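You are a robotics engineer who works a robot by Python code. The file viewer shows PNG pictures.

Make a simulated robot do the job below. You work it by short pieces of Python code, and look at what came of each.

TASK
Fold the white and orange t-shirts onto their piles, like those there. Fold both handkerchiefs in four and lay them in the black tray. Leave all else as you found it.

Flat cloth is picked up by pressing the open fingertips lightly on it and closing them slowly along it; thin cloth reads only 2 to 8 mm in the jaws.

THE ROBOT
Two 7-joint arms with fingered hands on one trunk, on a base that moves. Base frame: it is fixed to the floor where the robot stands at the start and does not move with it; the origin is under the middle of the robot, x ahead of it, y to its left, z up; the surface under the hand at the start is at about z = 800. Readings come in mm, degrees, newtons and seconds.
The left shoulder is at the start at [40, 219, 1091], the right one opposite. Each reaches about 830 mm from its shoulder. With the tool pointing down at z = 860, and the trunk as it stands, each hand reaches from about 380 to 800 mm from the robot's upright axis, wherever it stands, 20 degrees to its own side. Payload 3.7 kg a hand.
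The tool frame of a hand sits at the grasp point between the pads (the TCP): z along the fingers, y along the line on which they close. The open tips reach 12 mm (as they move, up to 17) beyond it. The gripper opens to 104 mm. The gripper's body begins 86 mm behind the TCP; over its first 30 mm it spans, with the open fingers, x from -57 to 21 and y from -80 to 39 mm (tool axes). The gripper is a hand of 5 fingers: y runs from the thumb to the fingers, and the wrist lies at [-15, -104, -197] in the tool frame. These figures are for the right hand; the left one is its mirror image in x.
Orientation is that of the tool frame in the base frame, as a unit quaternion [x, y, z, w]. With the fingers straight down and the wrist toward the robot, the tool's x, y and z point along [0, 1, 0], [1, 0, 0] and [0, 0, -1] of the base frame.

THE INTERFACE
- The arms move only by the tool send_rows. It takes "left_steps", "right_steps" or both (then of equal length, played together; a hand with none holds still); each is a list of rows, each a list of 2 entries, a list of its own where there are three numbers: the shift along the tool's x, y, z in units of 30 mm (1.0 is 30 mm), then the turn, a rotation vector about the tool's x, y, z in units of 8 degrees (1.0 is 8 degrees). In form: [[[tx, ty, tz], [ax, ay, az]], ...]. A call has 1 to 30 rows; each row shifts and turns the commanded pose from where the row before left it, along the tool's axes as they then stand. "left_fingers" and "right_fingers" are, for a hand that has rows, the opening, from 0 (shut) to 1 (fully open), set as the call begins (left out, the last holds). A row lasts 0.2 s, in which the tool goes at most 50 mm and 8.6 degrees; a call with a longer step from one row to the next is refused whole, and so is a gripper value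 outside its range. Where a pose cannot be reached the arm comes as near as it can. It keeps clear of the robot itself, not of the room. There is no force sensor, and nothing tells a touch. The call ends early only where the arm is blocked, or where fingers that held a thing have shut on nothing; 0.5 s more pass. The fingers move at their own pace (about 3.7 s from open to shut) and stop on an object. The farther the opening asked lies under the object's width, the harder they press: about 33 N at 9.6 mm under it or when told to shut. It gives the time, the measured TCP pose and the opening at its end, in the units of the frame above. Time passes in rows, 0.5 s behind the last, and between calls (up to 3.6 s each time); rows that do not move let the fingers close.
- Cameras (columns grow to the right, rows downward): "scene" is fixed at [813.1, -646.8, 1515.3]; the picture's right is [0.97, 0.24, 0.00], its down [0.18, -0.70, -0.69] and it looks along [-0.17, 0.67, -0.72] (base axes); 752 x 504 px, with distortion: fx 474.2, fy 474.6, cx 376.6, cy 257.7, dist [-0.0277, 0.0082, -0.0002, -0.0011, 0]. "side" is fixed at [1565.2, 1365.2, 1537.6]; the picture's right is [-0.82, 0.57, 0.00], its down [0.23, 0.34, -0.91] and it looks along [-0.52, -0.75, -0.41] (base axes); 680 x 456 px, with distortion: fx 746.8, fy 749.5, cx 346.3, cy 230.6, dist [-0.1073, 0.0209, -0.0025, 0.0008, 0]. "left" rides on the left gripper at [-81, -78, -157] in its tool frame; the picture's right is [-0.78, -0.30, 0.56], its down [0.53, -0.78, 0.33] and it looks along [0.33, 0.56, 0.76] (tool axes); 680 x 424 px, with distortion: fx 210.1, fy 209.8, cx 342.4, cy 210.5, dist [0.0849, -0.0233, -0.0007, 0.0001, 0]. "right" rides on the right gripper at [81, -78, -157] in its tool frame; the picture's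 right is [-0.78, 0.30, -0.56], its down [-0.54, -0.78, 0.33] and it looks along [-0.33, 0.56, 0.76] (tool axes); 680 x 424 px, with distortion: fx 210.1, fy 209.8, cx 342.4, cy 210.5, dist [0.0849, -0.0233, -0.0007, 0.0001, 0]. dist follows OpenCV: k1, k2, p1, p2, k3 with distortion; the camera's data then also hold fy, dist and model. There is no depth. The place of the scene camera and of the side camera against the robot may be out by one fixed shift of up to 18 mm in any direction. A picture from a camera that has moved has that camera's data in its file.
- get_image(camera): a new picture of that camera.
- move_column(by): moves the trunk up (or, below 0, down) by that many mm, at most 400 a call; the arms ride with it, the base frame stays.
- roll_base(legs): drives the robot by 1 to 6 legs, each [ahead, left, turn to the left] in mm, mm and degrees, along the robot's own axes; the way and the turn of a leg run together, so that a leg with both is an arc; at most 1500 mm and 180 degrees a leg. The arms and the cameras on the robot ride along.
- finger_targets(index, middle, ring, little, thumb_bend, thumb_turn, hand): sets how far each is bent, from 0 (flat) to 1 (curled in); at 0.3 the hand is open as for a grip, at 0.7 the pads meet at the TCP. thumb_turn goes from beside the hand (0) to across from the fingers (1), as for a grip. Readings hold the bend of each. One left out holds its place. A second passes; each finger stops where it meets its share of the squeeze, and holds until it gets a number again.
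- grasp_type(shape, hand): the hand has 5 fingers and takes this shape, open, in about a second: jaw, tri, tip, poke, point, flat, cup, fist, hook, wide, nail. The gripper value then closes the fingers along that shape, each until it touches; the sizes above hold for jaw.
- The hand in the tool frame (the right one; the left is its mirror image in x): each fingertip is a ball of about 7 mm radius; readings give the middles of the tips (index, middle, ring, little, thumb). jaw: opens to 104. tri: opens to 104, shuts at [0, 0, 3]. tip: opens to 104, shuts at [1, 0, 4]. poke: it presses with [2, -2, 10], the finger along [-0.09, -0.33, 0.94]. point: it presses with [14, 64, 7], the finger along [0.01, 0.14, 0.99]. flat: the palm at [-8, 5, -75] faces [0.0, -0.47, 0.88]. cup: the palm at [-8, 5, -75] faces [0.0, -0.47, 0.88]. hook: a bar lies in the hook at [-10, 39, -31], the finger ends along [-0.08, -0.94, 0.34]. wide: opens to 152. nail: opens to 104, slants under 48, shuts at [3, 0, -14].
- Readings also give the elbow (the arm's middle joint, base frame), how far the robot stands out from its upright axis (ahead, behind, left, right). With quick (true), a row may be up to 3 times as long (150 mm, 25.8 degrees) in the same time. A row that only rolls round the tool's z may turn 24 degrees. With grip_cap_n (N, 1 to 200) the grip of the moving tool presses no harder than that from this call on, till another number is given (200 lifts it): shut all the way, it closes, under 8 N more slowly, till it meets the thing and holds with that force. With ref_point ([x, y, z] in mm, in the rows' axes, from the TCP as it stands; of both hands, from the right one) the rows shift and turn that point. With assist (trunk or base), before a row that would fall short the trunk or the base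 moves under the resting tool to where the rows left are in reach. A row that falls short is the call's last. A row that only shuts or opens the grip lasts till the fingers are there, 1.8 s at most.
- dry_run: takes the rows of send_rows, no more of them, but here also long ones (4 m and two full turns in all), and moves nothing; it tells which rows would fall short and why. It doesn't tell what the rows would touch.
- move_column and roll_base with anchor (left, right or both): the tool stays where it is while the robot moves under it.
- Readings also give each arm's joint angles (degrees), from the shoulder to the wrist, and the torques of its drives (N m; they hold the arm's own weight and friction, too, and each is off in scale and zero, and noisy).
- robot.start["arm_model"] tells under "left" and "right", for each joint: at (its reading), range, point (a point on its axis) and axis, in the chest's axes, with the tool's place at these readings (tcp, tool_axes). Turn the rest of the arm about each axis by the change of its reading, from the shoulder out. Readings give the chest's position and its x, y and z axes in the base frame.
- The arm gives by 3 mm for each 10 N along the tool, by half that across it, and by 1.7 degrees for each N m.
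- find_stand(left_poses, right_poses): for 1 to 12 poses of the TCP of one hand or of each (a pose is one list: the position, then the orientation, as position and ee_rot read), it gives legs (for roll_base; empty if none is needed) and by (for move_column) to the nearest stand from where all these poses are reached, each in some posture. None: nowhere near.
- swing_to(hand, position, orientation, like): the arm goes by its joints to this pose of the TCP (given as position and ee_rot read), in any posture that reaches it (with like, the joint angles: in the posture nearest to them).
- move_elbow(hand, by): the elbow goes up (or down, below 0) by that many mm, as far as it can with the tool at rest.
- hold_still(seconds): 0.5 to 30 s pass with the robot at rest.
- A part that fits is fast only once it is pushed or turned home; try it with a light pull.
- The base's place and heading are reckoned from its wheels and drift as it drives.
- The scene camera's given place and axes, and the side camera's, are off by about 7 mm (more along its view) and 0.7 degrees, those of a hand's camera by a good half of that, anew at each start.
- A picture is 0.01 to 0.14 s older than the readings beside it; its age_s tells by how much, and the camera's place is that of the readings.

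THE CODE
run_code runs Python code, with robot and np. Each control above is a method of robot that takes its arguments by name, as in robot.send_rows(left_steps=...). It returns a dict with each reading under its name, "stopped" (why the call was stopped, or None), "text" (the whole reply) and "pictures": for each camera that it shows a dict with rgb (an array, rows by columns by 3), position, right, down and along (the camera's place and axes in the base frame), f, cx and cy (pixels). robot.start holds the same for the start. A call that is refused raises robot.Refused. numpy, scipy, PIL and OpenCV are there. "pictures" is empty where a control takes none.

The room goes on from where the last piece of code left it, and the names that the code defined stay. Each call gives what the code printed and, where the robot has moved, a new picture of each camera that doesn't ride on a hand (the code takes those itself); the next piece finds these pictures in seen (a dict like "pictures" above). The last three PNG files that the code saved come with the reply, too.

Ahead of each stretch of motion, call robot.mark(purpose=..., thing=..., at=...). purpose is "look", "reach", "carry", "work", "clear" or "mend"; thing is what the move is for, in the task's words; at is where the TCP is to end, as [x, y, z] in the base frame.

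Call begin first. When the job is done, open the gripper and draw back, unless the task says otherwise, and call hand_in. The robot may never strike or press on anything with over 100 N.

Request:
begin()

```text
The code runs in /workdir/runs/start0.
clock: 0.0
left_position: [513.4, 136.9, 923.6]
left_ee_rot: [0.707, 0.708, 0.0, -0.004]
left_grip_width: 103.5
left_shape: jaw
left_bend: [0.3, 0.3, 0.3, 0.3, 0.3, 0.97]
left_fingertips: [[-5.7, 58.0, 3.0], [11.4, 58.8, 3.9], [27.9, 59.8, 0.0], [42.9, 57.0, -18.7], [0.2, -59.1, 2.5]]
left_joint angles: [68.1, 35.9, -56.0, 111.8, 45.7, -98.3, 58.1]
left_joint torques: [21.35, 1.19, 3.67, 2.1, -0.6, 0.41, -0.15]
left_elbow: [291.0, 392.1, 1001.2]
right_position: [438.1, -226.1, 980.2]
right_ee_rot: [0.708, 0.706, 0.001, 0.002]
right_grip_width: 103.8
right_shape: jaw
right_bend: [0.3, 0.3, 0.3, 0.3, 0.3, 0.97]
right_fingertips: [[6.0, 57.7, 3.0], [-11.2, 59.0, 4.0], [-27.9, 58.2, -0.1], [-43.5, 57.1, -18.9], [0.8, -58.4, 2.0]]
right_joint angles: [67.2, 54.5, -42.7, 128.0, -118.7, 103.0, -123.7]
right_joint torques: [10.64, 2.53, 4.61, -0.32, -0.7, -0.46, -0.04]
right_elbow: [225.9, -469.0, 1029.0]
trunk travel left (down, up): [-328.0, 144.0]
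robot x, y, heading: [-0.9, -2.7, -0.1]
stands out: [590.0, 380.0, 470.0, 540.0]
chest position: [1.9, -0.5, 1089.8]
chest axes: [[1.0, 0.0, -0.0018], [0.0, 1.0, 0.0005], [0.0018, -0.0005, 1.0]]
at 0 s; pictures: scene, side
```

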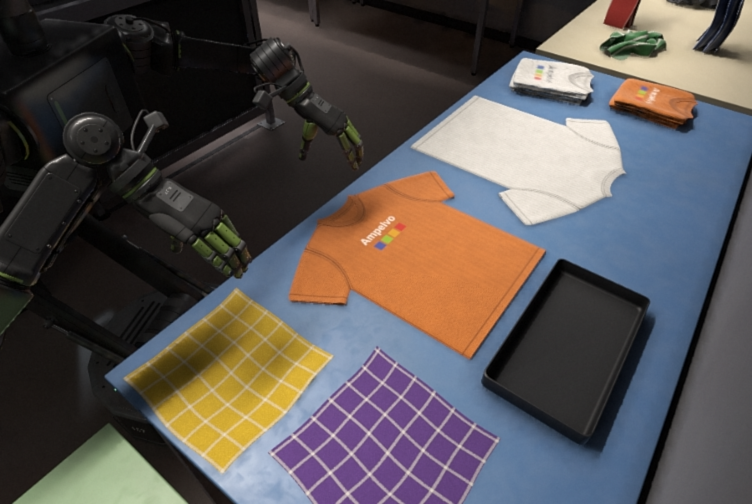

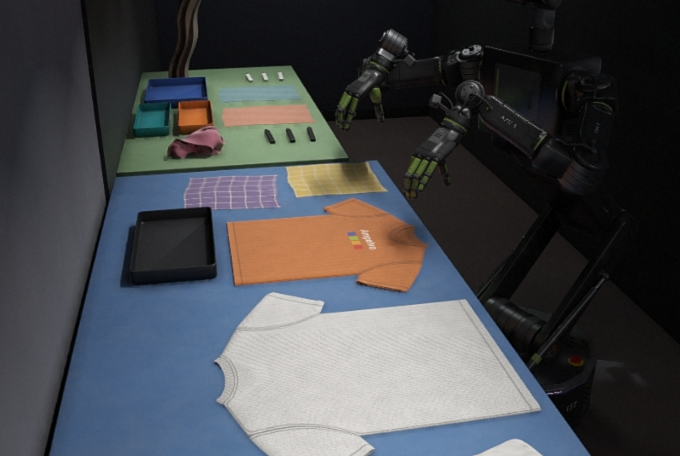

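```python
import numpy as np, cv2, json
from PIL import Image
print(robot.start.keys())
print(robot.start['text'] if 'text' in robot.start else '')
print(robot.start['arm_model'])
P={}
for c in ['scene','side','left','right']:
    r=robot.get_image(camera=c)
    P[c]=r['pictures'][c]
    print(c,{k:v for k,v in P[c].items() if k!='rgb'})
    Image.fromarray(P[c]['rgb']).save(f'p0_{c}.png')
Image.fromarray(P['scene']['rgb']).resize((1504,1008),Image.LANCZOS).save('a.png')
Image.fromarray(P['left']['rgb']).resize((1360,848),Image.LANCZOS).save('b.png')
Image.fromarray(P['right']['rgb']).resize((1360,848),Image.LANCZOS).save('c.png')
```

```text
dict_keys(['stopped', 'text', 'clock', 'left_position', 'left_ee_rot', 'left_grip_width', 'left_shape', 'left_bend', 'left_fingertips', 'left_joint angles', 'left_joint torques', 'left_elbow', 'right_position', 'right_ee_rot', 'right_grip_width', 'right_shape', 'right_bend', 'right_fingertips', 'right_joint angles', 'right_joint torques', 'right_elbow', 'trunk travel left (down, up)', 'robot x, y, heading', 'stands out', 'chest position', 'chest axes', 'pictures', 'arm_model'])
clock: 0.0
left_position: [513.4, 136.9, 923.6]
left_ee_rot: [0.707, 0.708, 0.0, -0.004]
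left_grip_width: 103.5
left_shape: jaw
left_bend: [0.3, 0.3, 0.3, 0.3, 0.3, 0.97]
left_fingertips: [[-5.7, 58.0, 3.0], [11.4, 58.8, 3.9], [27.9, 59.8, 0.0], [42.9, 57.0, -18.7], [0.2, -59.1, 2.5]]
left_joint angles: [68.1, 35.9, -56.0, 111.8, 45.7, -98.3, 58.1]
left_joint torques: [21.35, 1.19, 3.67, 2.1, -0.6, 0.41, -0.15]
left_elbow: [291.0, 392.1, 1001.2]
right_position: [438.1, -226.1, 980.2]
right_ee_rot: [0.708, 0.706, 0.001, 0.002]
right_grip_width: 103.8
right_shape: jaw
right_bend: [0.3, 0.3, 0.3, 0.3, 0.3, 0.97]
right_fingertips: [[6.0, 57.7, 3.0], [-11.2, 59.0, 4.0], [-27.9, 58.2, -0.1], [-43.5, 57.1, -18.9], [0.8, -58.4, 2.0]]
right_joint angles: [67.2, 54.5, -42.7, 128.0, -118.7, 103.0, -123.7]
right_joint torques: [10.64, 2.53, 4.61, -0.32, -0.7, -0.46, -0.04]
right_elbow: [225.9, -469.0, 1029.0]
trunk travel left (down, up): [-328.0, 144.0]
robot x, y, heading: [-0.9, -2.7, -0.1]
stands out: [590.0, 380.0, 470.0, 540.0]
chest position: [1.9, -0.5, 1089.8]
chest axes: [[1.0, 0.0, -0.0018], [0.0, 1.0, 0.0005], [0.0018, -0.0005, 1.0]]
{'left': {'at': [68.07, 35.93, -56.01, 111.81, 45.72, -98.29, 58.08], 'range': [[-66.0, 170.0], [-23.0, 147.0], [-147.0, 147.0], [2.0, 144.0], [-164.0, 164.0], [-115.0, 115.0], [-172.0, 172.0]], 'point': [[38.0, 151.1, 0.6], [38.0, 219.7, 0.6], [109.6, 275.5, -28.1], [289.7, 392.3, -88.3], [339.7, 319.4, -51.5], [406.1, 151.9, 33.4], [439.1, 152.2, -10.6]], 'axis': [[0.0, -1.0, 0.0005], [0.3719, 0.0004, 0.9283], [-0.7517, -0.5866, 0.3014], [-0.0039, -0.4531, -0.8915], [-0.3331, 0.8411, -0.4261], [-0.6778, -0.5277, -0.512], [-0.6006, -0.0042, 0.7995]], 'slides': [False, False, False, False, False, False, False], 'tcp': [510.2, 137.9, -164.1], 'tool_axes': [[-0.0015, 1.0, 0.0041], [1.0, 0.0015, -0.0015], [-0.0015, 0.0041, -1.0]]},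 'right': {'at': [67.23, 54.5, -42.75, 127.99, -118.74, 102.95, -123.66], 'range': [[-66.0, 170.0], [-23.0, 147.0], [-147.0, 147.0], [2.0, 144.0], [-164.0, 164.0], [-115.0, 115.0], [-172.0, 172.0]], 'point': [[38.0, -150.1, 0.7], [38.0, -218.6, 0.8], [89.0, -296.1, -20.5], [223.9, -469.0, -60.8], [269.8, -400.9, -11.5], [328.5, -239.2, 88.8], [362.0, -239.5, 45.2]], 'axis': [[0.0, -1.0, 0.0005], [-0.3854, -0.0004, -0.9227], [0.5359, -0.8142, -0.2235], [-0.29, -0.4261, 0.857], [0.2951, 0.812, 0.5036], [-0.6588, 0.5547, -0.5082], [0.6082, -0.0049, -0.7938]], 'slides': [False, False, False, False, False, False, False], 'tcp': [434.6, -225.3, -107.6], 'tool_axes': [[0.0034, 1.0, -0.0036], [1.0, -0.0033, 0.0081], [0.008, -0.0036, -1.0]]}}
scene {'position': array([ 813.1, -646.8, 1515.3]), 'right': array([0.9698, 0.2441, 0.    ]), 'down': array([ 0.1762, -0.7002, -0.6918]), 'along': array([-0.1689,  0.6709, -0.7221]), 'f': 474.2, 'cx': 376.6, 'cy': 257.7, 'fy': 474.6, 'dist': array([-0.0277,  0.0082, -0.0002, -0.0011,  0.    ]), 'model': 'radial', 'age_s': 0.09}
side {'position': array([1565.2, 1365.2, 1537.6]), 'right': array([-0.8247,  0.5656,  0.    ]), 'down': array([ 0.233 ,  0.3398, -0.9112]), 'along': array([-0.5153, -0.7514, -0.412 ]), 'f': 746.8, 'cx': 346.3, 'cy': 230.6, 'fy': 749.5, 'dist': array([-0.1073,  0.0209, -0.0025,  0.0008,  0.    ]), 'model': 'radial', 'age_s': 0.046}
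left {'position': array([ 436.9,   55.4, 1080.1]), 'right': array([-0.2981, -0.7739, -0.5588]), 'down': array([-0.7797,  0.5351, -0.3252]), 'along': array([ 0.5507,  0.3387, -0.7629]), 'f': 210.1, 'cx': 342.4, 'cy': 210.5, 'fy': 209.8, 'dist': array([ 0.0849, -0.0233, -0.0007,  0.0001,  0.    ]), 'model': 'radial', 'age_s': 0.026}
right {'position': array([ 360.2, -144.9, 1136.5]), 'right': array([ 0.2915, -0.7756,  0.5599]), 'down': array([-0.7773, -0.5332, -0.3339]), 'along': array([ 0.5575, -0.338 , -0.7583]), 'f': 210.1, 'cx': 342.4, 'cy': 210.5, 'fy': 209.8, 'dist': array([ 0.0849, -0.0233, -0.0007,  0.0001,  0.    ]), 'model': 'radial', 'age_s': 0.032}
at 0 s; pictures: a.png, b.png, c.png
```

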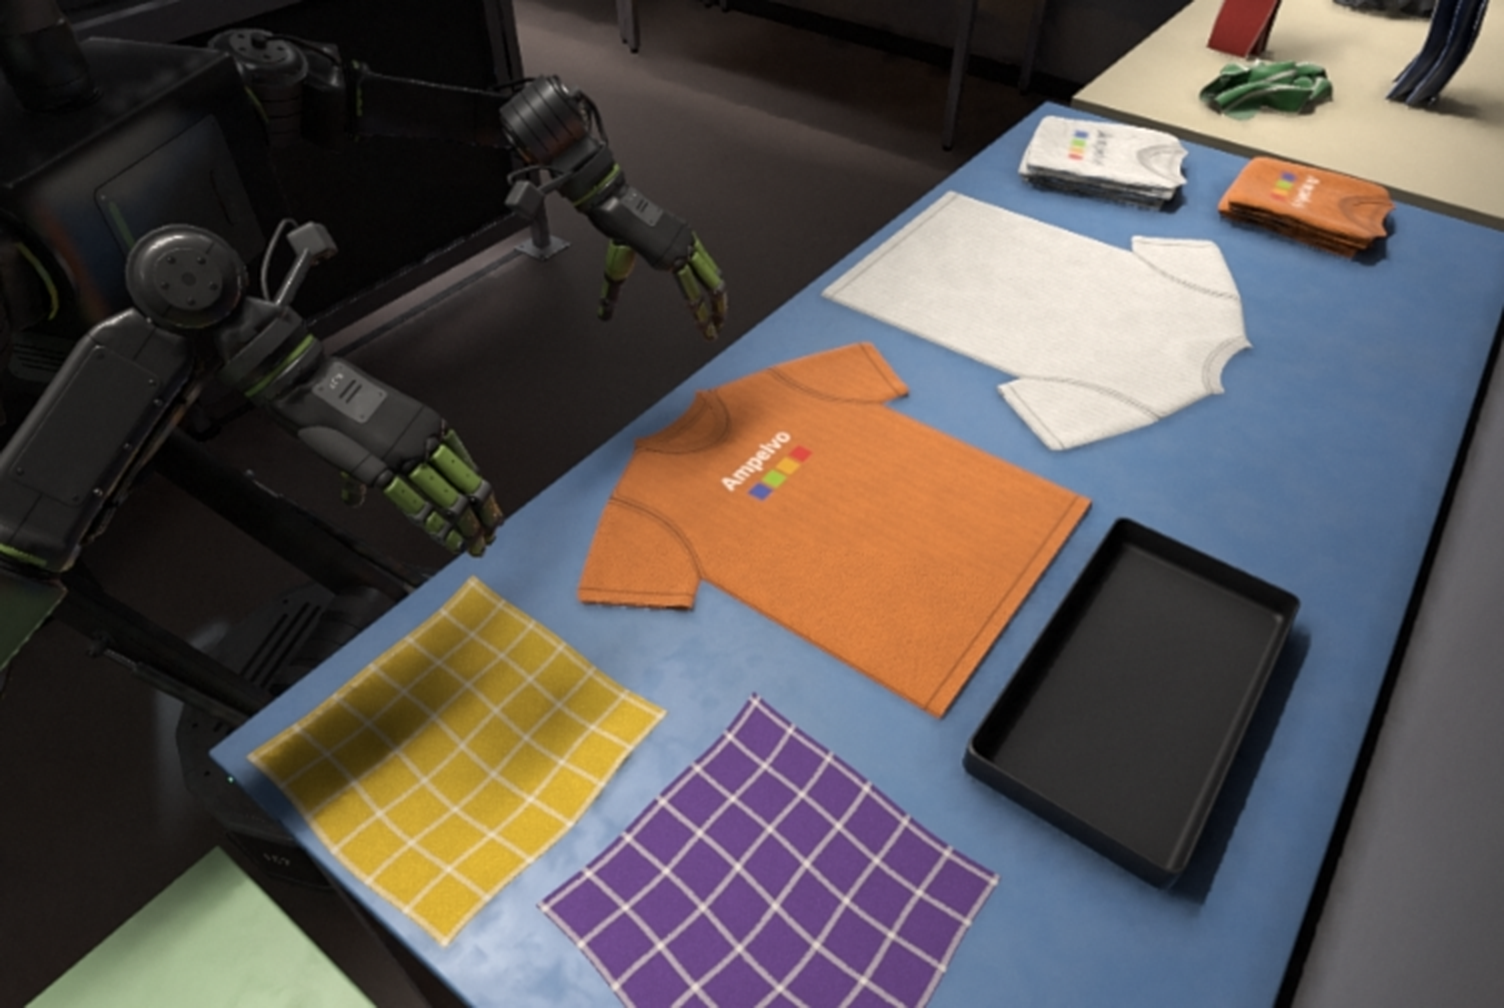

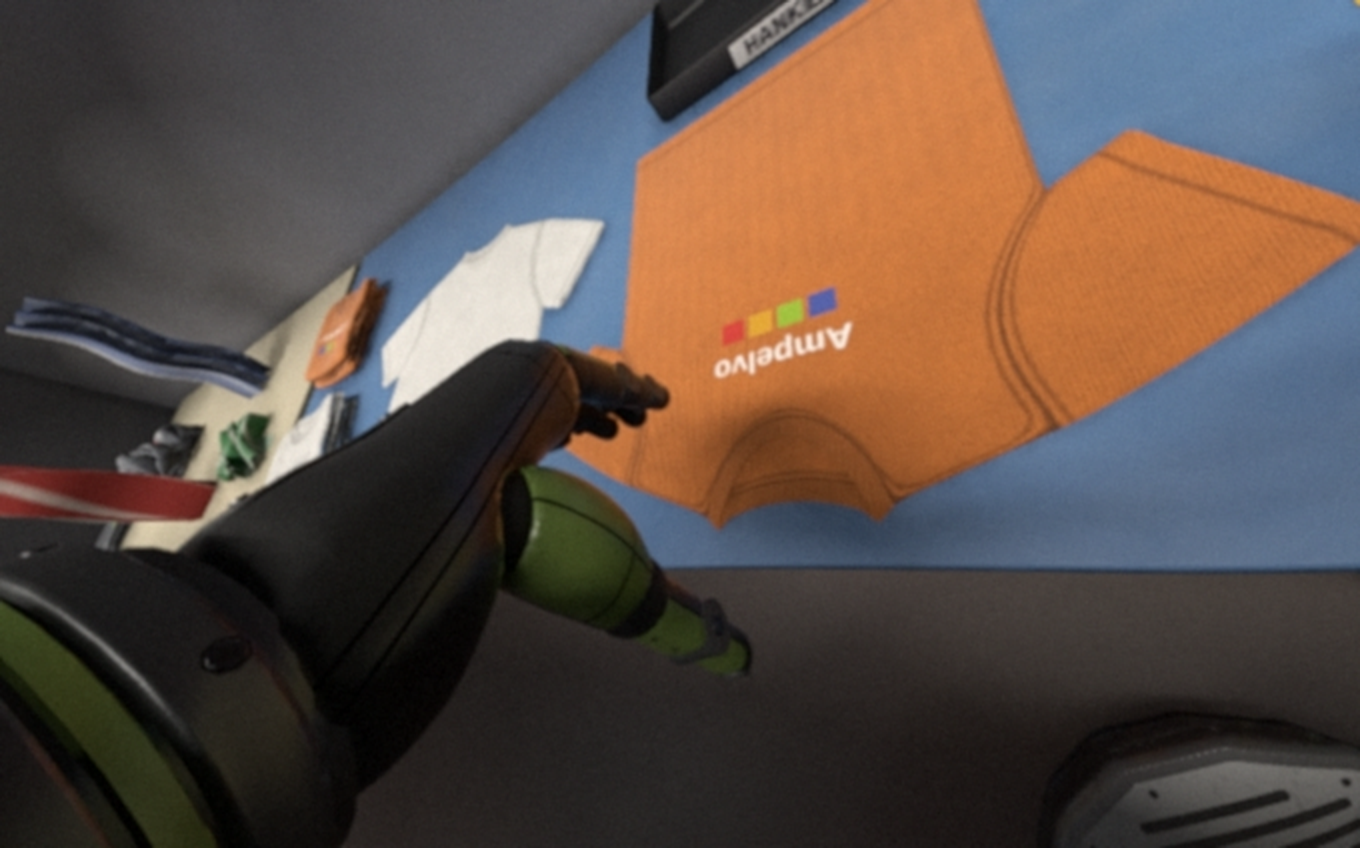

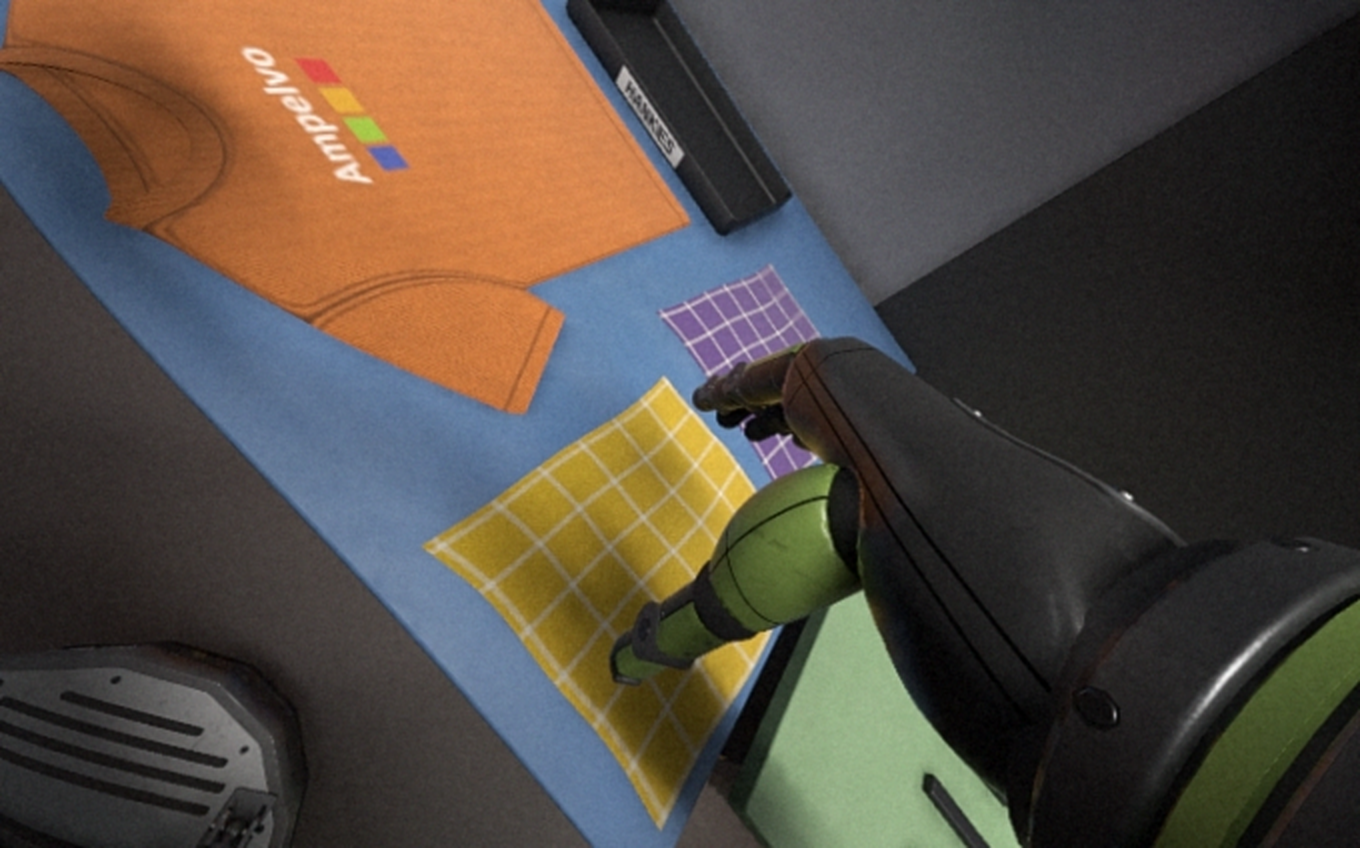

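```python
from scipy.spatial.transform import Rotation as Rot
def camK(p):
    return np.array([[p['f'],0,p['cx']],[0,p.get('fy',p['f']),p['cy']],[0,0,1.]]), np.array(p.get('dist',np.zeros(5)),float)
def camR(p):
    R=np.array([p['right'],p['down'],p['along']],float)
    U,_,Vt=np.linalg.svd(R); return U@Vt
def proj(p,X):
    X=np.asarray(X,float).reshape(-1,3)
    K,d=camK(p); Xc=(X-p['position'])@camR(p).T
    z=Xc[:,2]; x=Xc[:,0]/z; y=Xc[:,1]/z
    r2=x*x+y*y; k=1+d[0]*r2+d[1]*r2**2+d[4]*r2**3
    xd=x*k+2*d[2]*x*y+d[3]*(r2+2*x*x); yd=y*k+d[2]*(r2+2*y*y)+2*d[3]*x*y
    uv=np.stack([K[0,0]*xd+K[0,2],K[1,1]*yd+K[1,2]],1)
    lim=3.3 if p['f']<300 else 1.5
    uv[(z<=0)|(r2>lim)]=-1000
    return uv
def ray(p,uv):
    K,d=camK(p)
    n=cv2.undistortPointsIter(np.asarray(uv,float).reshape(-1,1,2),K,d,None,None,(cv2.TERM_CRITERIA_COUNT|cv2.TERM_CRITERIA_EPS,100,1e-9)).reshape(-1,2)
    v=np.c_[n,np.ones(len(n))]@camR(p)
    return v/np.linalg.norm(v,axis=1,keepdims=True)
def bp(p,uv,z=800):
    v=ray(p,uv); t=(z-p['position'][2])/v[:,2]
    return p['position']+v*t[:,None]
def tri(obs):
    A=np.zeros((3,3));b=np.zeros(3);L=[]
    for p,uv in obs:
        v=ray(p,uv)[0]; M=np.eye(3)-np.outer(v,v); A+=M; b+=M@p['position']; L.append((M,p['position']))
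    X=np.linalg.solve(A,b)
    return X,[float(np.linalg.norm(M@(X-c))) for M,c in L]
def ortho(p,x0,x1,y0,y1,z=800,s=1.0,grid=100,gain=1.0):
    # picture: up = +x, left = +y
    xs=np.arange(x1,x0,-1/s); ys=np.arange(y1,y0,-1/s)
    Xg,Yg=np.meshgrid(xs,ys,indexing='ij')
    uv=proj(p,np.stack([Xg.ravel(),Yg.ravel(),np.full(Xg.size,z)],1)).reshape(len(xs),len(ys),2).astype(np.float32)
    im=cv2.remap(p['rgb'],uv[...,0],uv[...,1],cv2.INTER_CUBIC)
    im=np.clip(im*float(gain),0,255).astype(np.uint8)
    if grid:
        ov=im.copy()
        for x in np.arange(np.ceil(x0/grid)*grid,x1,grid):
            r=int(round((x1-x)*s)); cv2.line(ov,(0,r),(im.shape[1],r),(255,255,255),1)
        for y in np.arange(np.ceil(y0/grid)*grid,y1,grid):
            c=int(round((y1-y)*s)); cv2.line(ov,(c,0),(c,im.shape[0]),(255,255,255),1)
        im=cv2.addWeighted(im,0.75,ov,0.25,0)
        for x in np.arange(np.ceil(x0/grid)*grid,x1,grid):
            r=int(round((x1-x)*s)); cv2.putText(im,str(int(x)),(2,r-2),cv2.FONT_HERSHEY_SIMPLEX,0.42,(0,255,255),1,cv2.LINE_AA)
        for y in np.arange(np.ceil(y0/grid)*grid,y1,grid):
            c=int(round((y1-y)*s)); cv2.putText(im,str(int(y)),(c+2,12),cv2.FONT_HERSHEY_SIMPLEX,0.42,(0,255,255),1,cv2.LINE_AA)
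    return im
def save(im,n): Image.fromarray(im).save(n)
def crop(p,u0,v0,u1,v1,s=4,gain=1.0):
    im=p['rgb'][v0:v1,u0:u1]
    im=cv2.resize(im,None,fx=s,fy=s,interpolation=cv2.INTER_CUBIC)
    return np.clip(im*float(gain),0,255).astype(np.uint8)
save(ortho(P['scene'],350,1350,-650,1250,s=0.85),'a.png')
save(ortho(P['side'],350,1350,-650,1250,s=0.85),'b.png')
save(crop(P['scene'],495,40,710,140,s=7),'c.png')
```

```text
at 0 s; pictures: a.png, b.png, c.png
```

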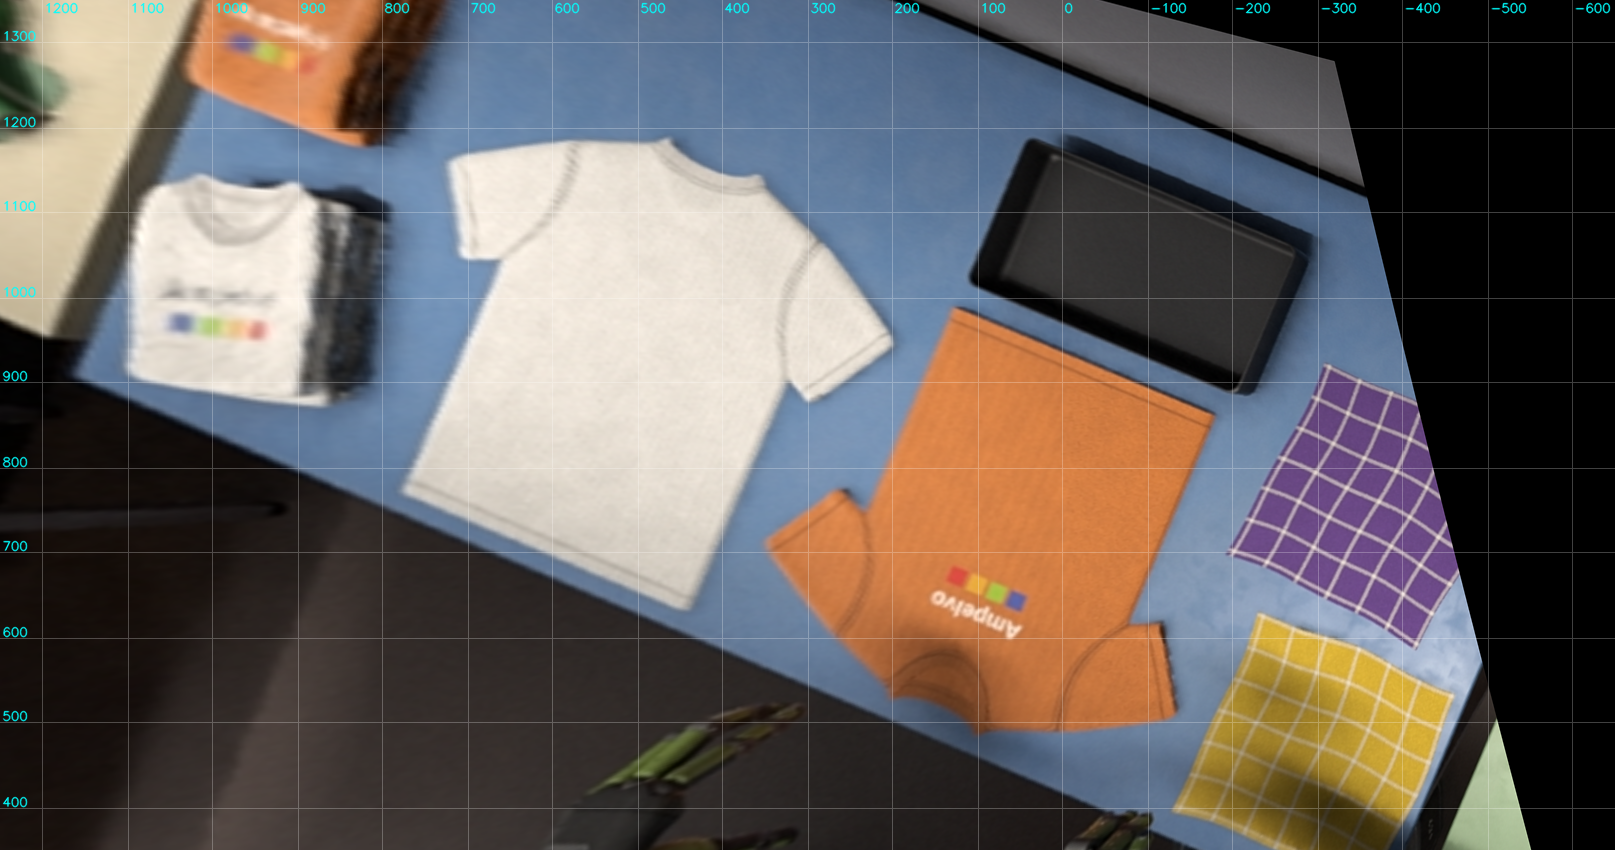

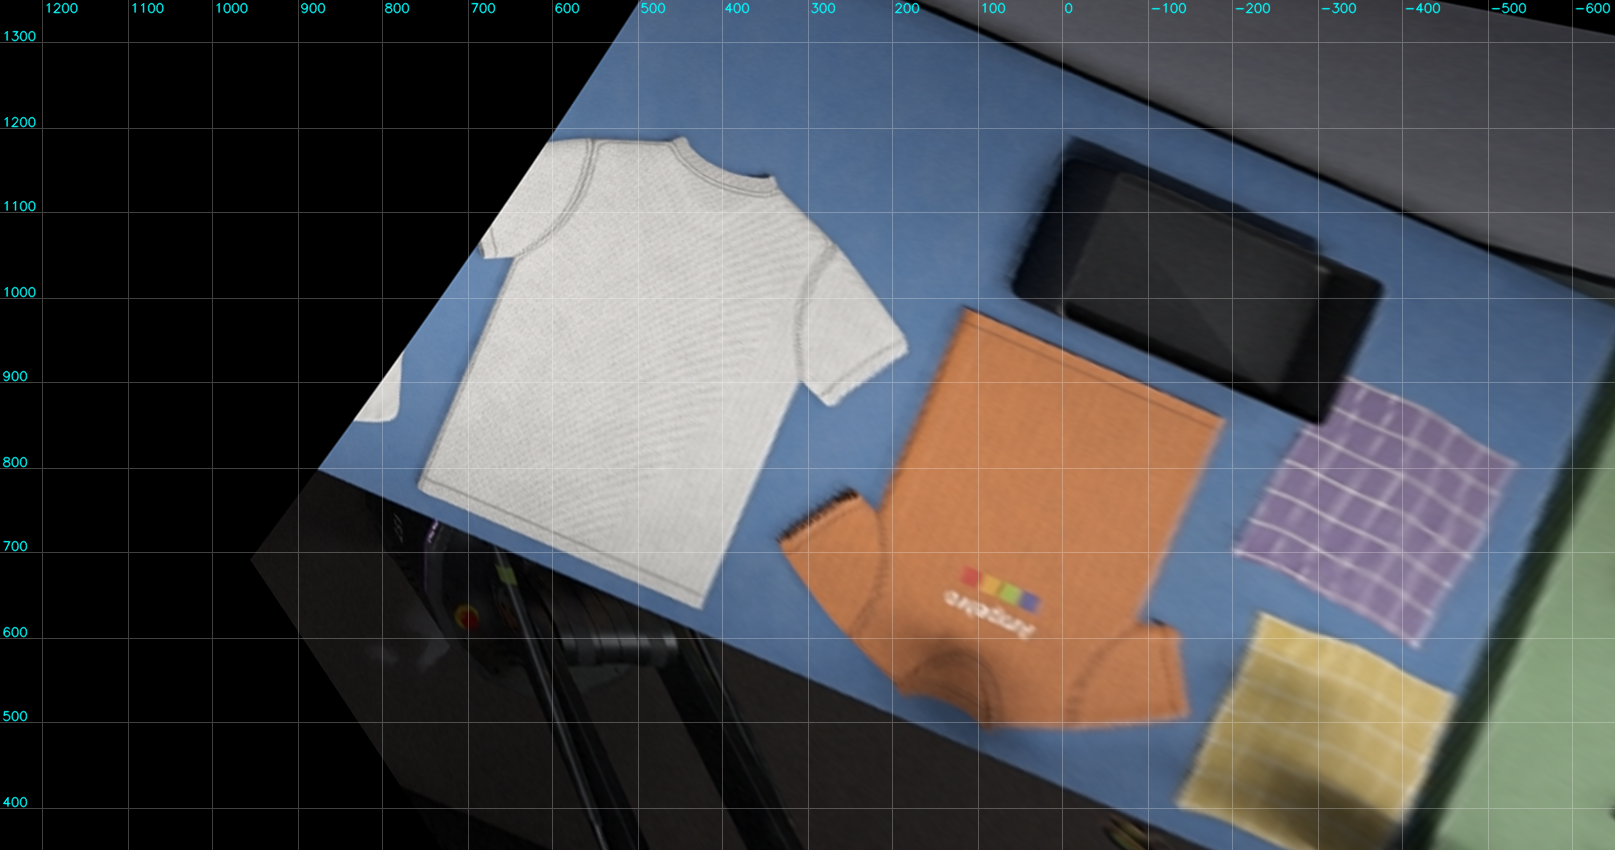

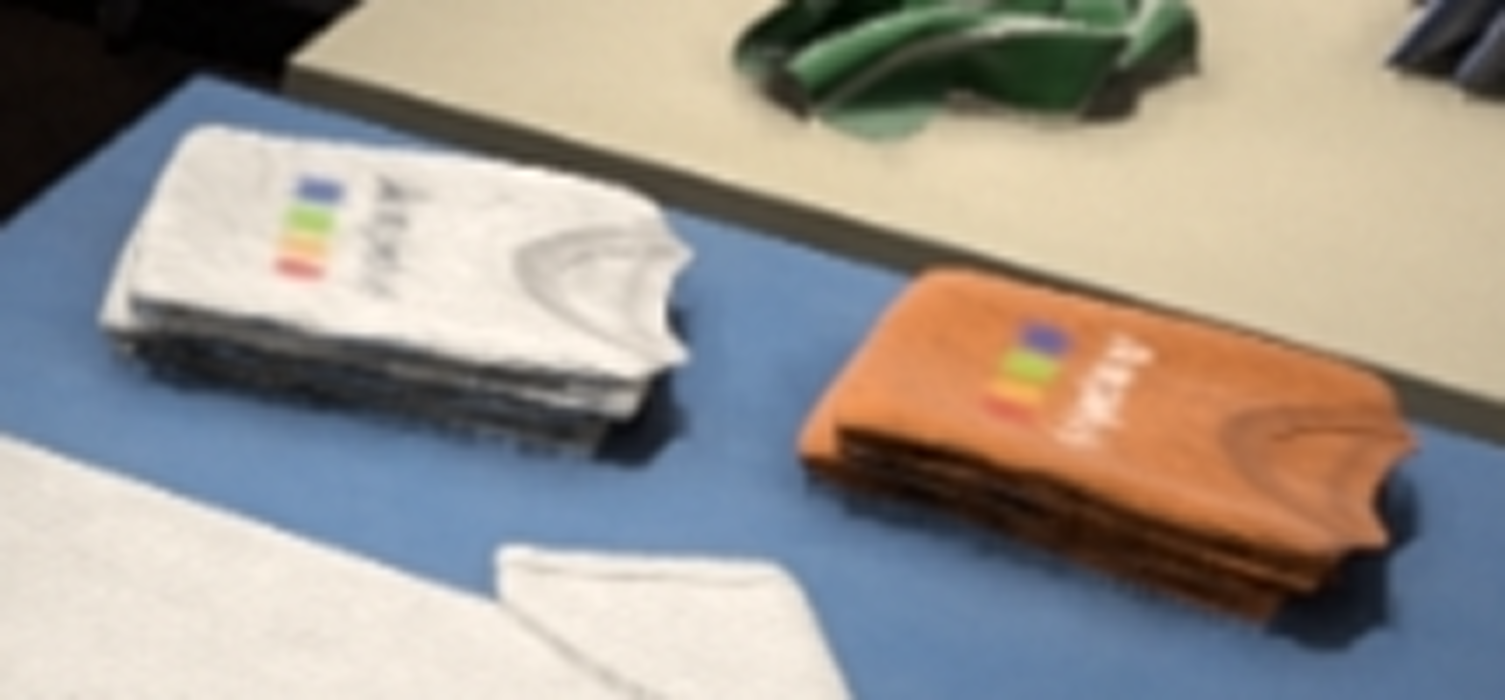

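```python
save(ortho(P['left'],350,1350,-650,1250,s=0.85),'a.png')
save(ortho(P['right'],150,1150,-850,650,s=0.95),'b.png')
im1=crop(P['side'],400,0,680,456,s=2.4,gain=1.0)
im1=(255*(im1/255.)**0.5).astype(np.uint8)
im2=crop(P['scene'],0,48,330,504,s=2.4)
im2=(255*(im2/255.)**0.5).astype(np.uint8)
save(np.hstack([im1,im2]),'c.png')
```

```text
at 0 s; pictures: a.png, b.png, c.png
```

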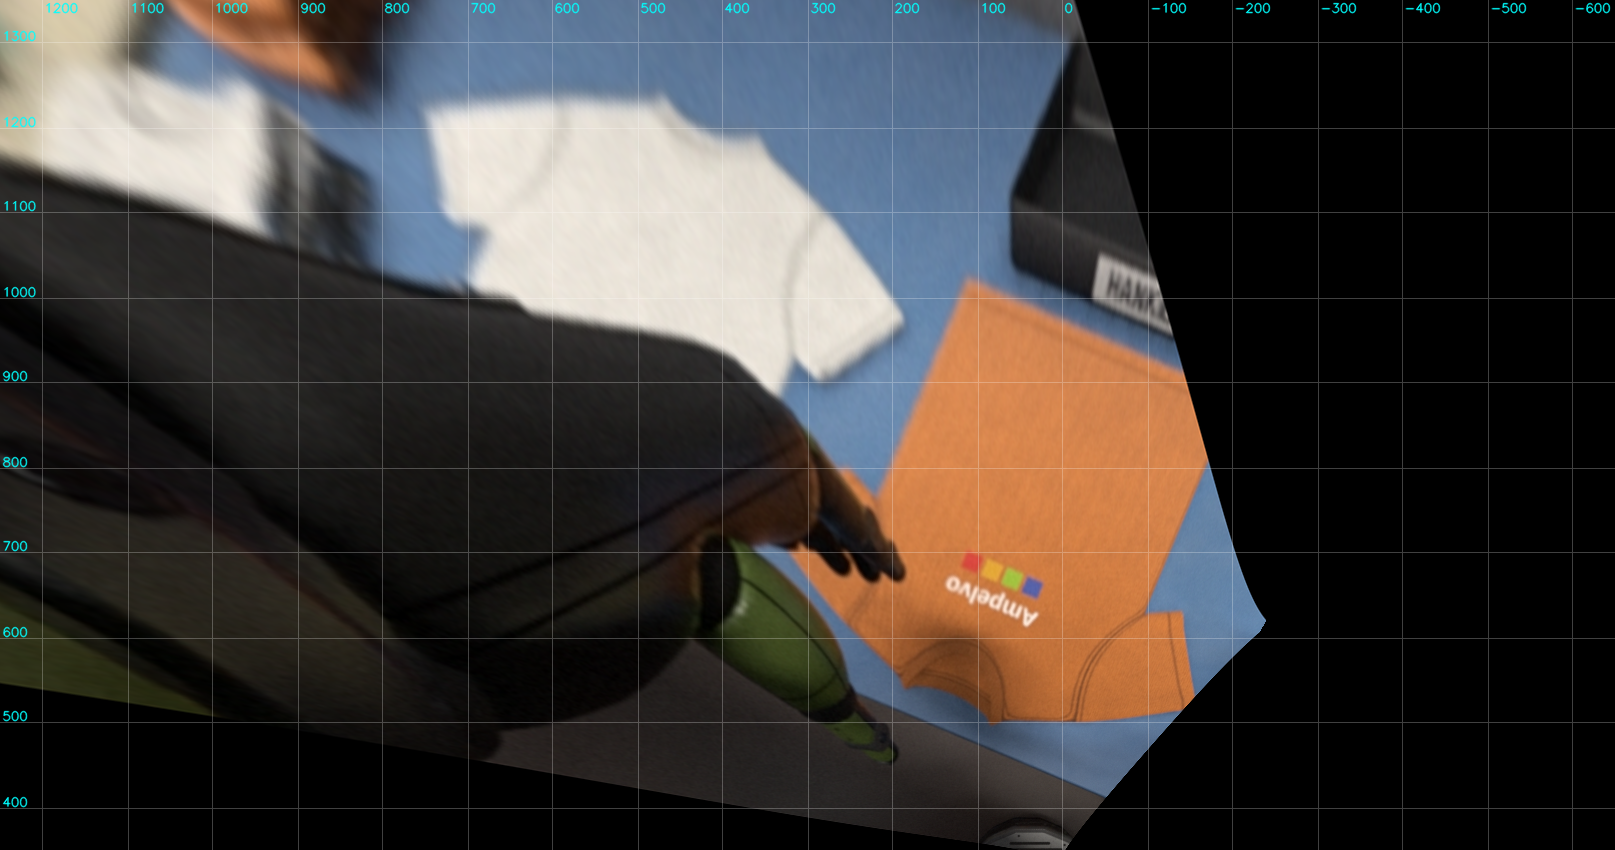

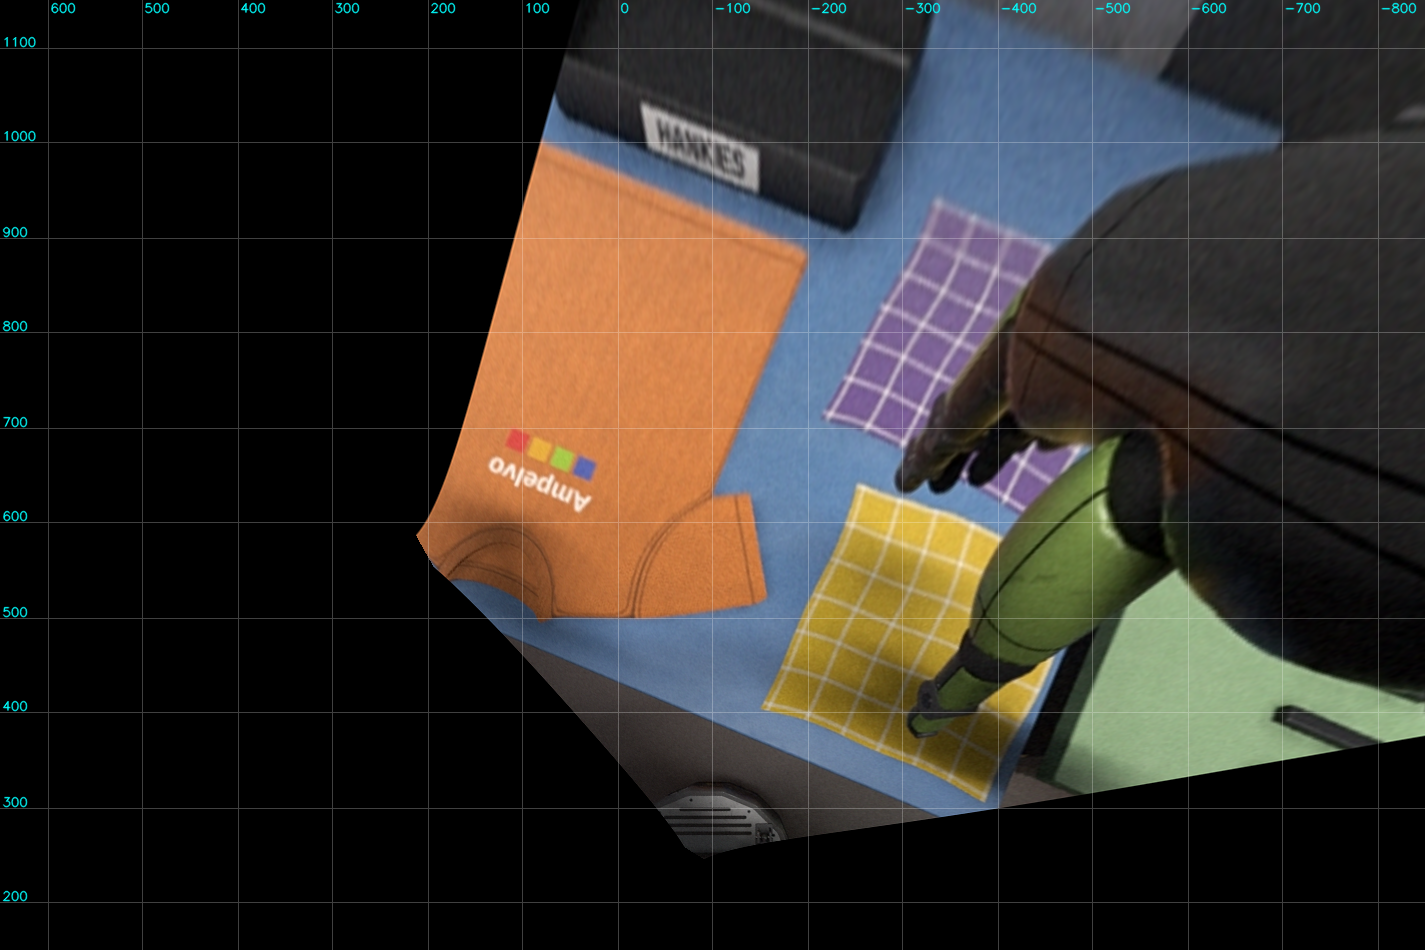

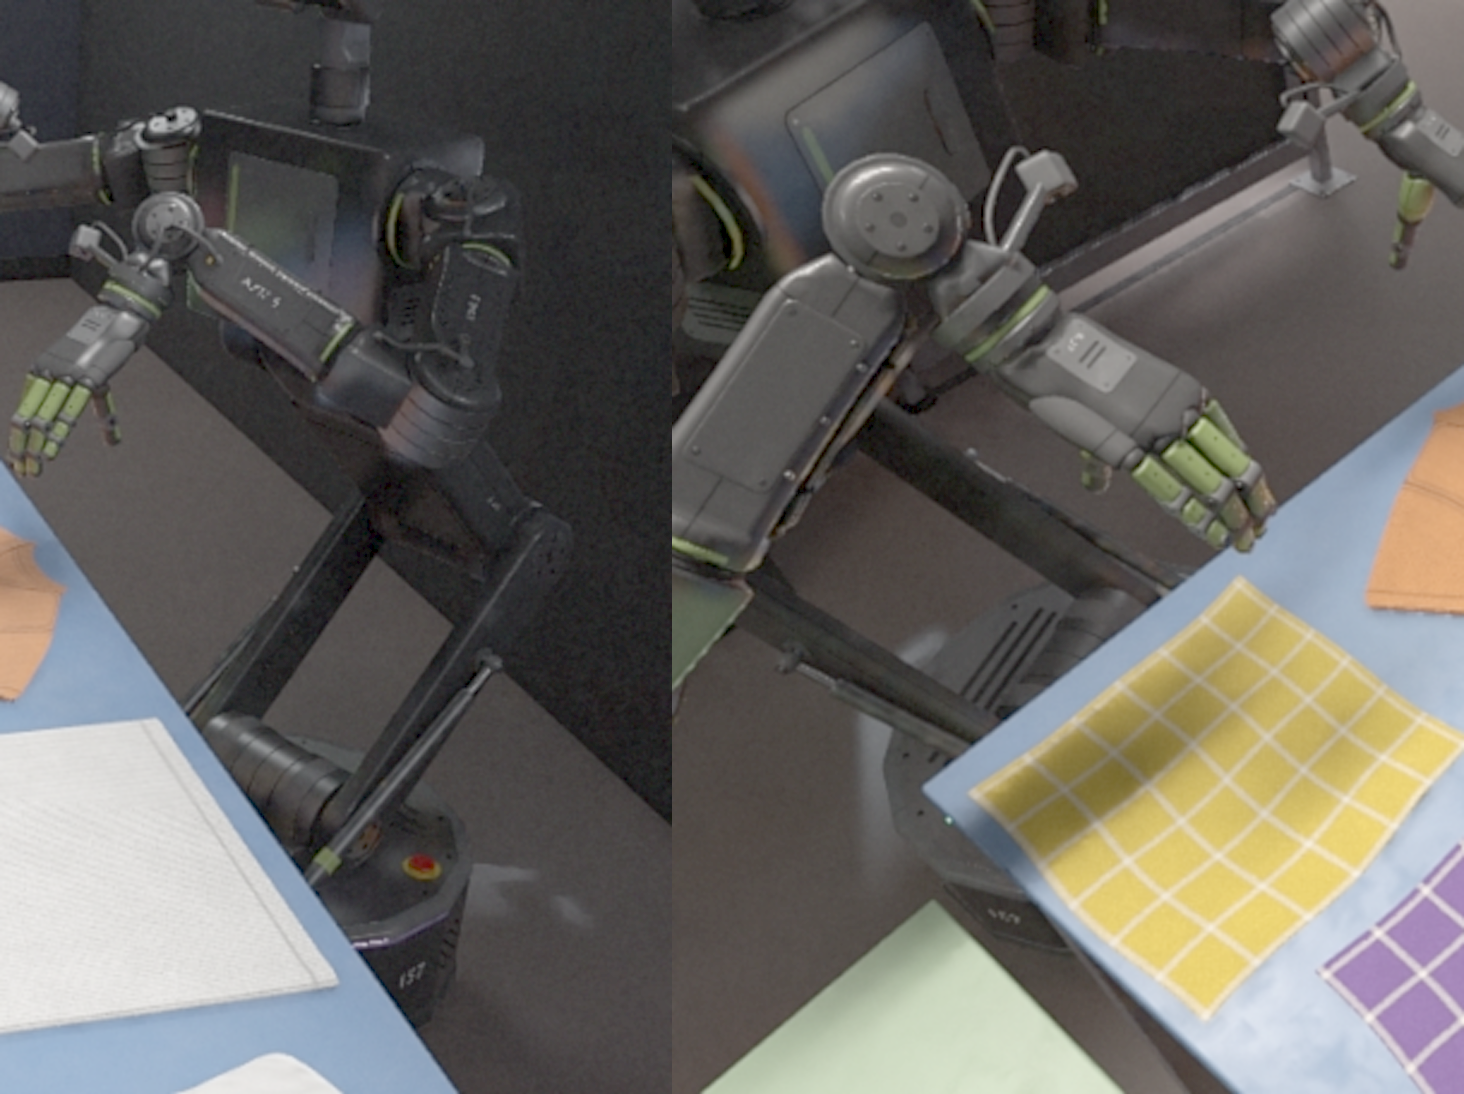

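```python
from scipy.optimize import least_squares
def patch(p,c,h,z=803,s=1.0):
    return ortho(p,c[0]-h,c[0]+h,c[1]-h,c[1]+h,z=z,s=s,grid=0)
def feat(im):
    lab=cv2.cvtColor(im,cv2.COLOR_RGB2LAB).astype(np.float32)
    lab=cv2.GaussianBlur(lab,(0,0),1.5)
    return lab
def match(pa,pb,c,h=30,H=55,z=803):
    A=feat(patch(pa,c,h,z)); B=feat(patch(pb,c,h+H,z))
    r=cv2.matchTemplate(B,A,cv2.TM_CCOEFF_NORMED)
    _,mx,_,loc=cv2.minMaxLoc(r)
    return np.array([c[0]-(loc[1]-H),c[1]-(loc[0]-H),z]),mx
pts={'o_logo':(655,90),'o_hemL':(985,127),'o_hemR':(862,-178),'o_slRa':(615,-115),'o_slRb':(508,-133),'o_pitR':(612,-75),'o_colR':(488,100),'o_colL':(535,200),
'o_slLa':(770,258),'o_slLb':(708,348),'y_FL':(627,-232),'y_NL':(398,-132),'y_FR':(532,-460),'y_NR':(303,-365),'p_NL':(700,-195),'p_FL':(920,-311),'p_NR':(590,-415),
'w_slRa':(880,298),'w_slRb':(947,200),'w_colR':(1142,352),'w_colL':(1185,463),'w_hemR':(634,438),'w_hemL':(772,775),'w_slLa':(1047,705),'w_slLb':(1160,720)}
vis={'side':[k for k in pts if k not in('w_slLa','w_slLb','p_FL')],
'left':['o_logo','o_hemL','o_slRa','o_pitR','o_colR','o_colL','w_slRa','w_slRb','w_colR','w_colL','w_slLb'],
'right':['o_logo','o_hemR','o_slRa','o_slRb','o_pitR','o_colR','y_FL','y_NL','y_NR','p_NL','p_FL']}
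OBS=[]
for k,c in pts.items():
    OBS.append(('scene',k,proj(P['scene'],[c[0],c[1],803])[0]))
for cam,l in vis.items():
    for k in l:
        h=45 if k=='o_logo' else 24
        X,mx=match(P['scene'],P[cam],pts[k],h=h,H=50 if cam=='left' else 35)
        print(cam,k,X[:2]-pts[k],round(mx,2))
        if mx>0.85: OBS.append((cam,k,proj(P[cam],X)[0]))
```

```text
side o_logo [ 2 -8] 0.98
side o_hemL [ 1 -6] 0.91
side o_hemR [-1 -4] 0.91
side o_slRa [  2 -13] 0.73
side o_slRb [ 6 -7] 0.82
side o_pitR [ 4 -5] 0.84
side o_colR [8 2] 0.96
side o_colL [ 5 -4] 0.92
side o_slLa [ -2 -16] 0.67
side o_slLb [ -1 -11] 0.77
side y_FL [4 5] 0.86
side y_NL [9 4] 0.93
side y_FR [-35  35] 0.89
side y_NR [10 15] 0.9
side p_NL [18 27] 0.55
side p_NR [-35  -2] 0.4
side w_slRa [ -3 -14] 0.97
side w_slRb [ -3 -11] 0.98
side w_colR [  0 -10] 0.94
side w_colL [  3 -11] 0.97
side w_hemR [ 5 -9] 0.98
side w_hemL [  6 -11] 0.97
left o_logo [ 13 -16] 0.99
left o_hemL [ 29 -14] 0.91
left o_slRa [ 11 -22] 0.79
left o_pitR [ 11 -16] 0.98
left o_colR [  8 -15] 0.92
left o_colL [  9 -13] 0.97
left w_slRa [20 -8] 0.96
left w_slRb [ 23 -11] 0.97
left w_colR [38  0] 0.96
left w_colL [42  3] 0.97
left w_slLb [50 23] 0.95
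right o_logo [ 11 -18] 0.99
right o_hemR [ 19 -22] 0.86
right o_slRa [ 10 -24] 0.83
right o_slRb [  8 -23] 0.95
right o_pitR [ 10 -21] 0.98
right o_colR [  5 -18] 0.93
right y_FL [  8 -20] 0.95
right y_NL [  6 -20] 0.95
right y_NR [ 14 -18] 0.72
right p_NL [  9 -20] 0.69
right p_FL [ 10 -21] 0.63
at 0 s; pictures: none, as the robot has not moved
```

```python
def pose(r,h):
    return np.array(r[h+'_position'],float), Rot.from_quat(r[h+'_ee_rot'])
def tips(r,h):
    p,R=pose(r,h); return p+R.apply(np.array(r[h+'_fingertips'],float))
def draw(p,X,u0,v0,u1,v1,s=6,gamma=0.6,rad=3):
    im=crop(p,u0,v0,u1,v1,s); im=(255*(im/255.)**gamma).astype(np.uint8)
    for uv in proj(p,X):
        cv2.circle(im,(int((uv[0]-u0+0.5)*s),int((uv[1]-v0+0.5)*s)),rad,(255,0,0),-1)
    return im
S=robot.start
T=np.vstack([tips(S,'left'),tips(S,'right')])
print(T, proj(P['scene'],T), proj(P['side'],T))
save(draw(P['scene'],T,150,110,390,300,s=6),'a.png')
save(draw(P['side'],T,320,60,470,210,s=7),'b.png')
save(np.hstack([draw(P['left'],T[:5],260,150,400,360,s=5),draw(P['right'],T[5:],280,150,420,360,s=5)]),'c.png')
```

```text
[[ 571.39000758  131.29995006  920.24016945]
 [ 572.16100622  148.40588785  919.43242369]
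 [ 573.15999646  164.88500353  923.42000002]
 [ 570.44488003  179.77509861  942.22008542]
 [ 454.28658005  137.02964393  921.43510407]
 [ 495.82896444 -220.26734187  977.43653058]
 [ 497.08448122 -237.47234984  976.46628415]
 [ 496.21981084 -254.16418193  980.58636748]
 [ 494.99591299 -269.73429162  999.40348093]
 [ 379.71150739 -225.13781616  977.95097054]] [[355.35585531 173.70851096]
 [357.93049089 169.38585738]
 [360.41340815 163.48149618]
 [360.83204567 151.98421232]
 [303.50791961 163.74003983]
 [244.19398176 269.09530698]
 [240.20150745 277.81909975]
 [234.19773785 284.06789076]
 [225.75952085 283.36007288]
 [175.03752906 257.75371282]] [[399.9491705  191.5207351 ]
 [404.3722267  194.2206405 ]
 [408.68006381 194.8933281 ]
 [414.15875699 188.74578732]
 [440.73527136 181.477147  ]
 [340.71823027 125.31110166]
 [336.71207761 124.22849789]
 [333.5102688  121.23330922]
 [330.64280241 113.02125803]
 [374.94158635 117.88786764]]
at 0 s; pictures: a.png, b.png, c.png
```

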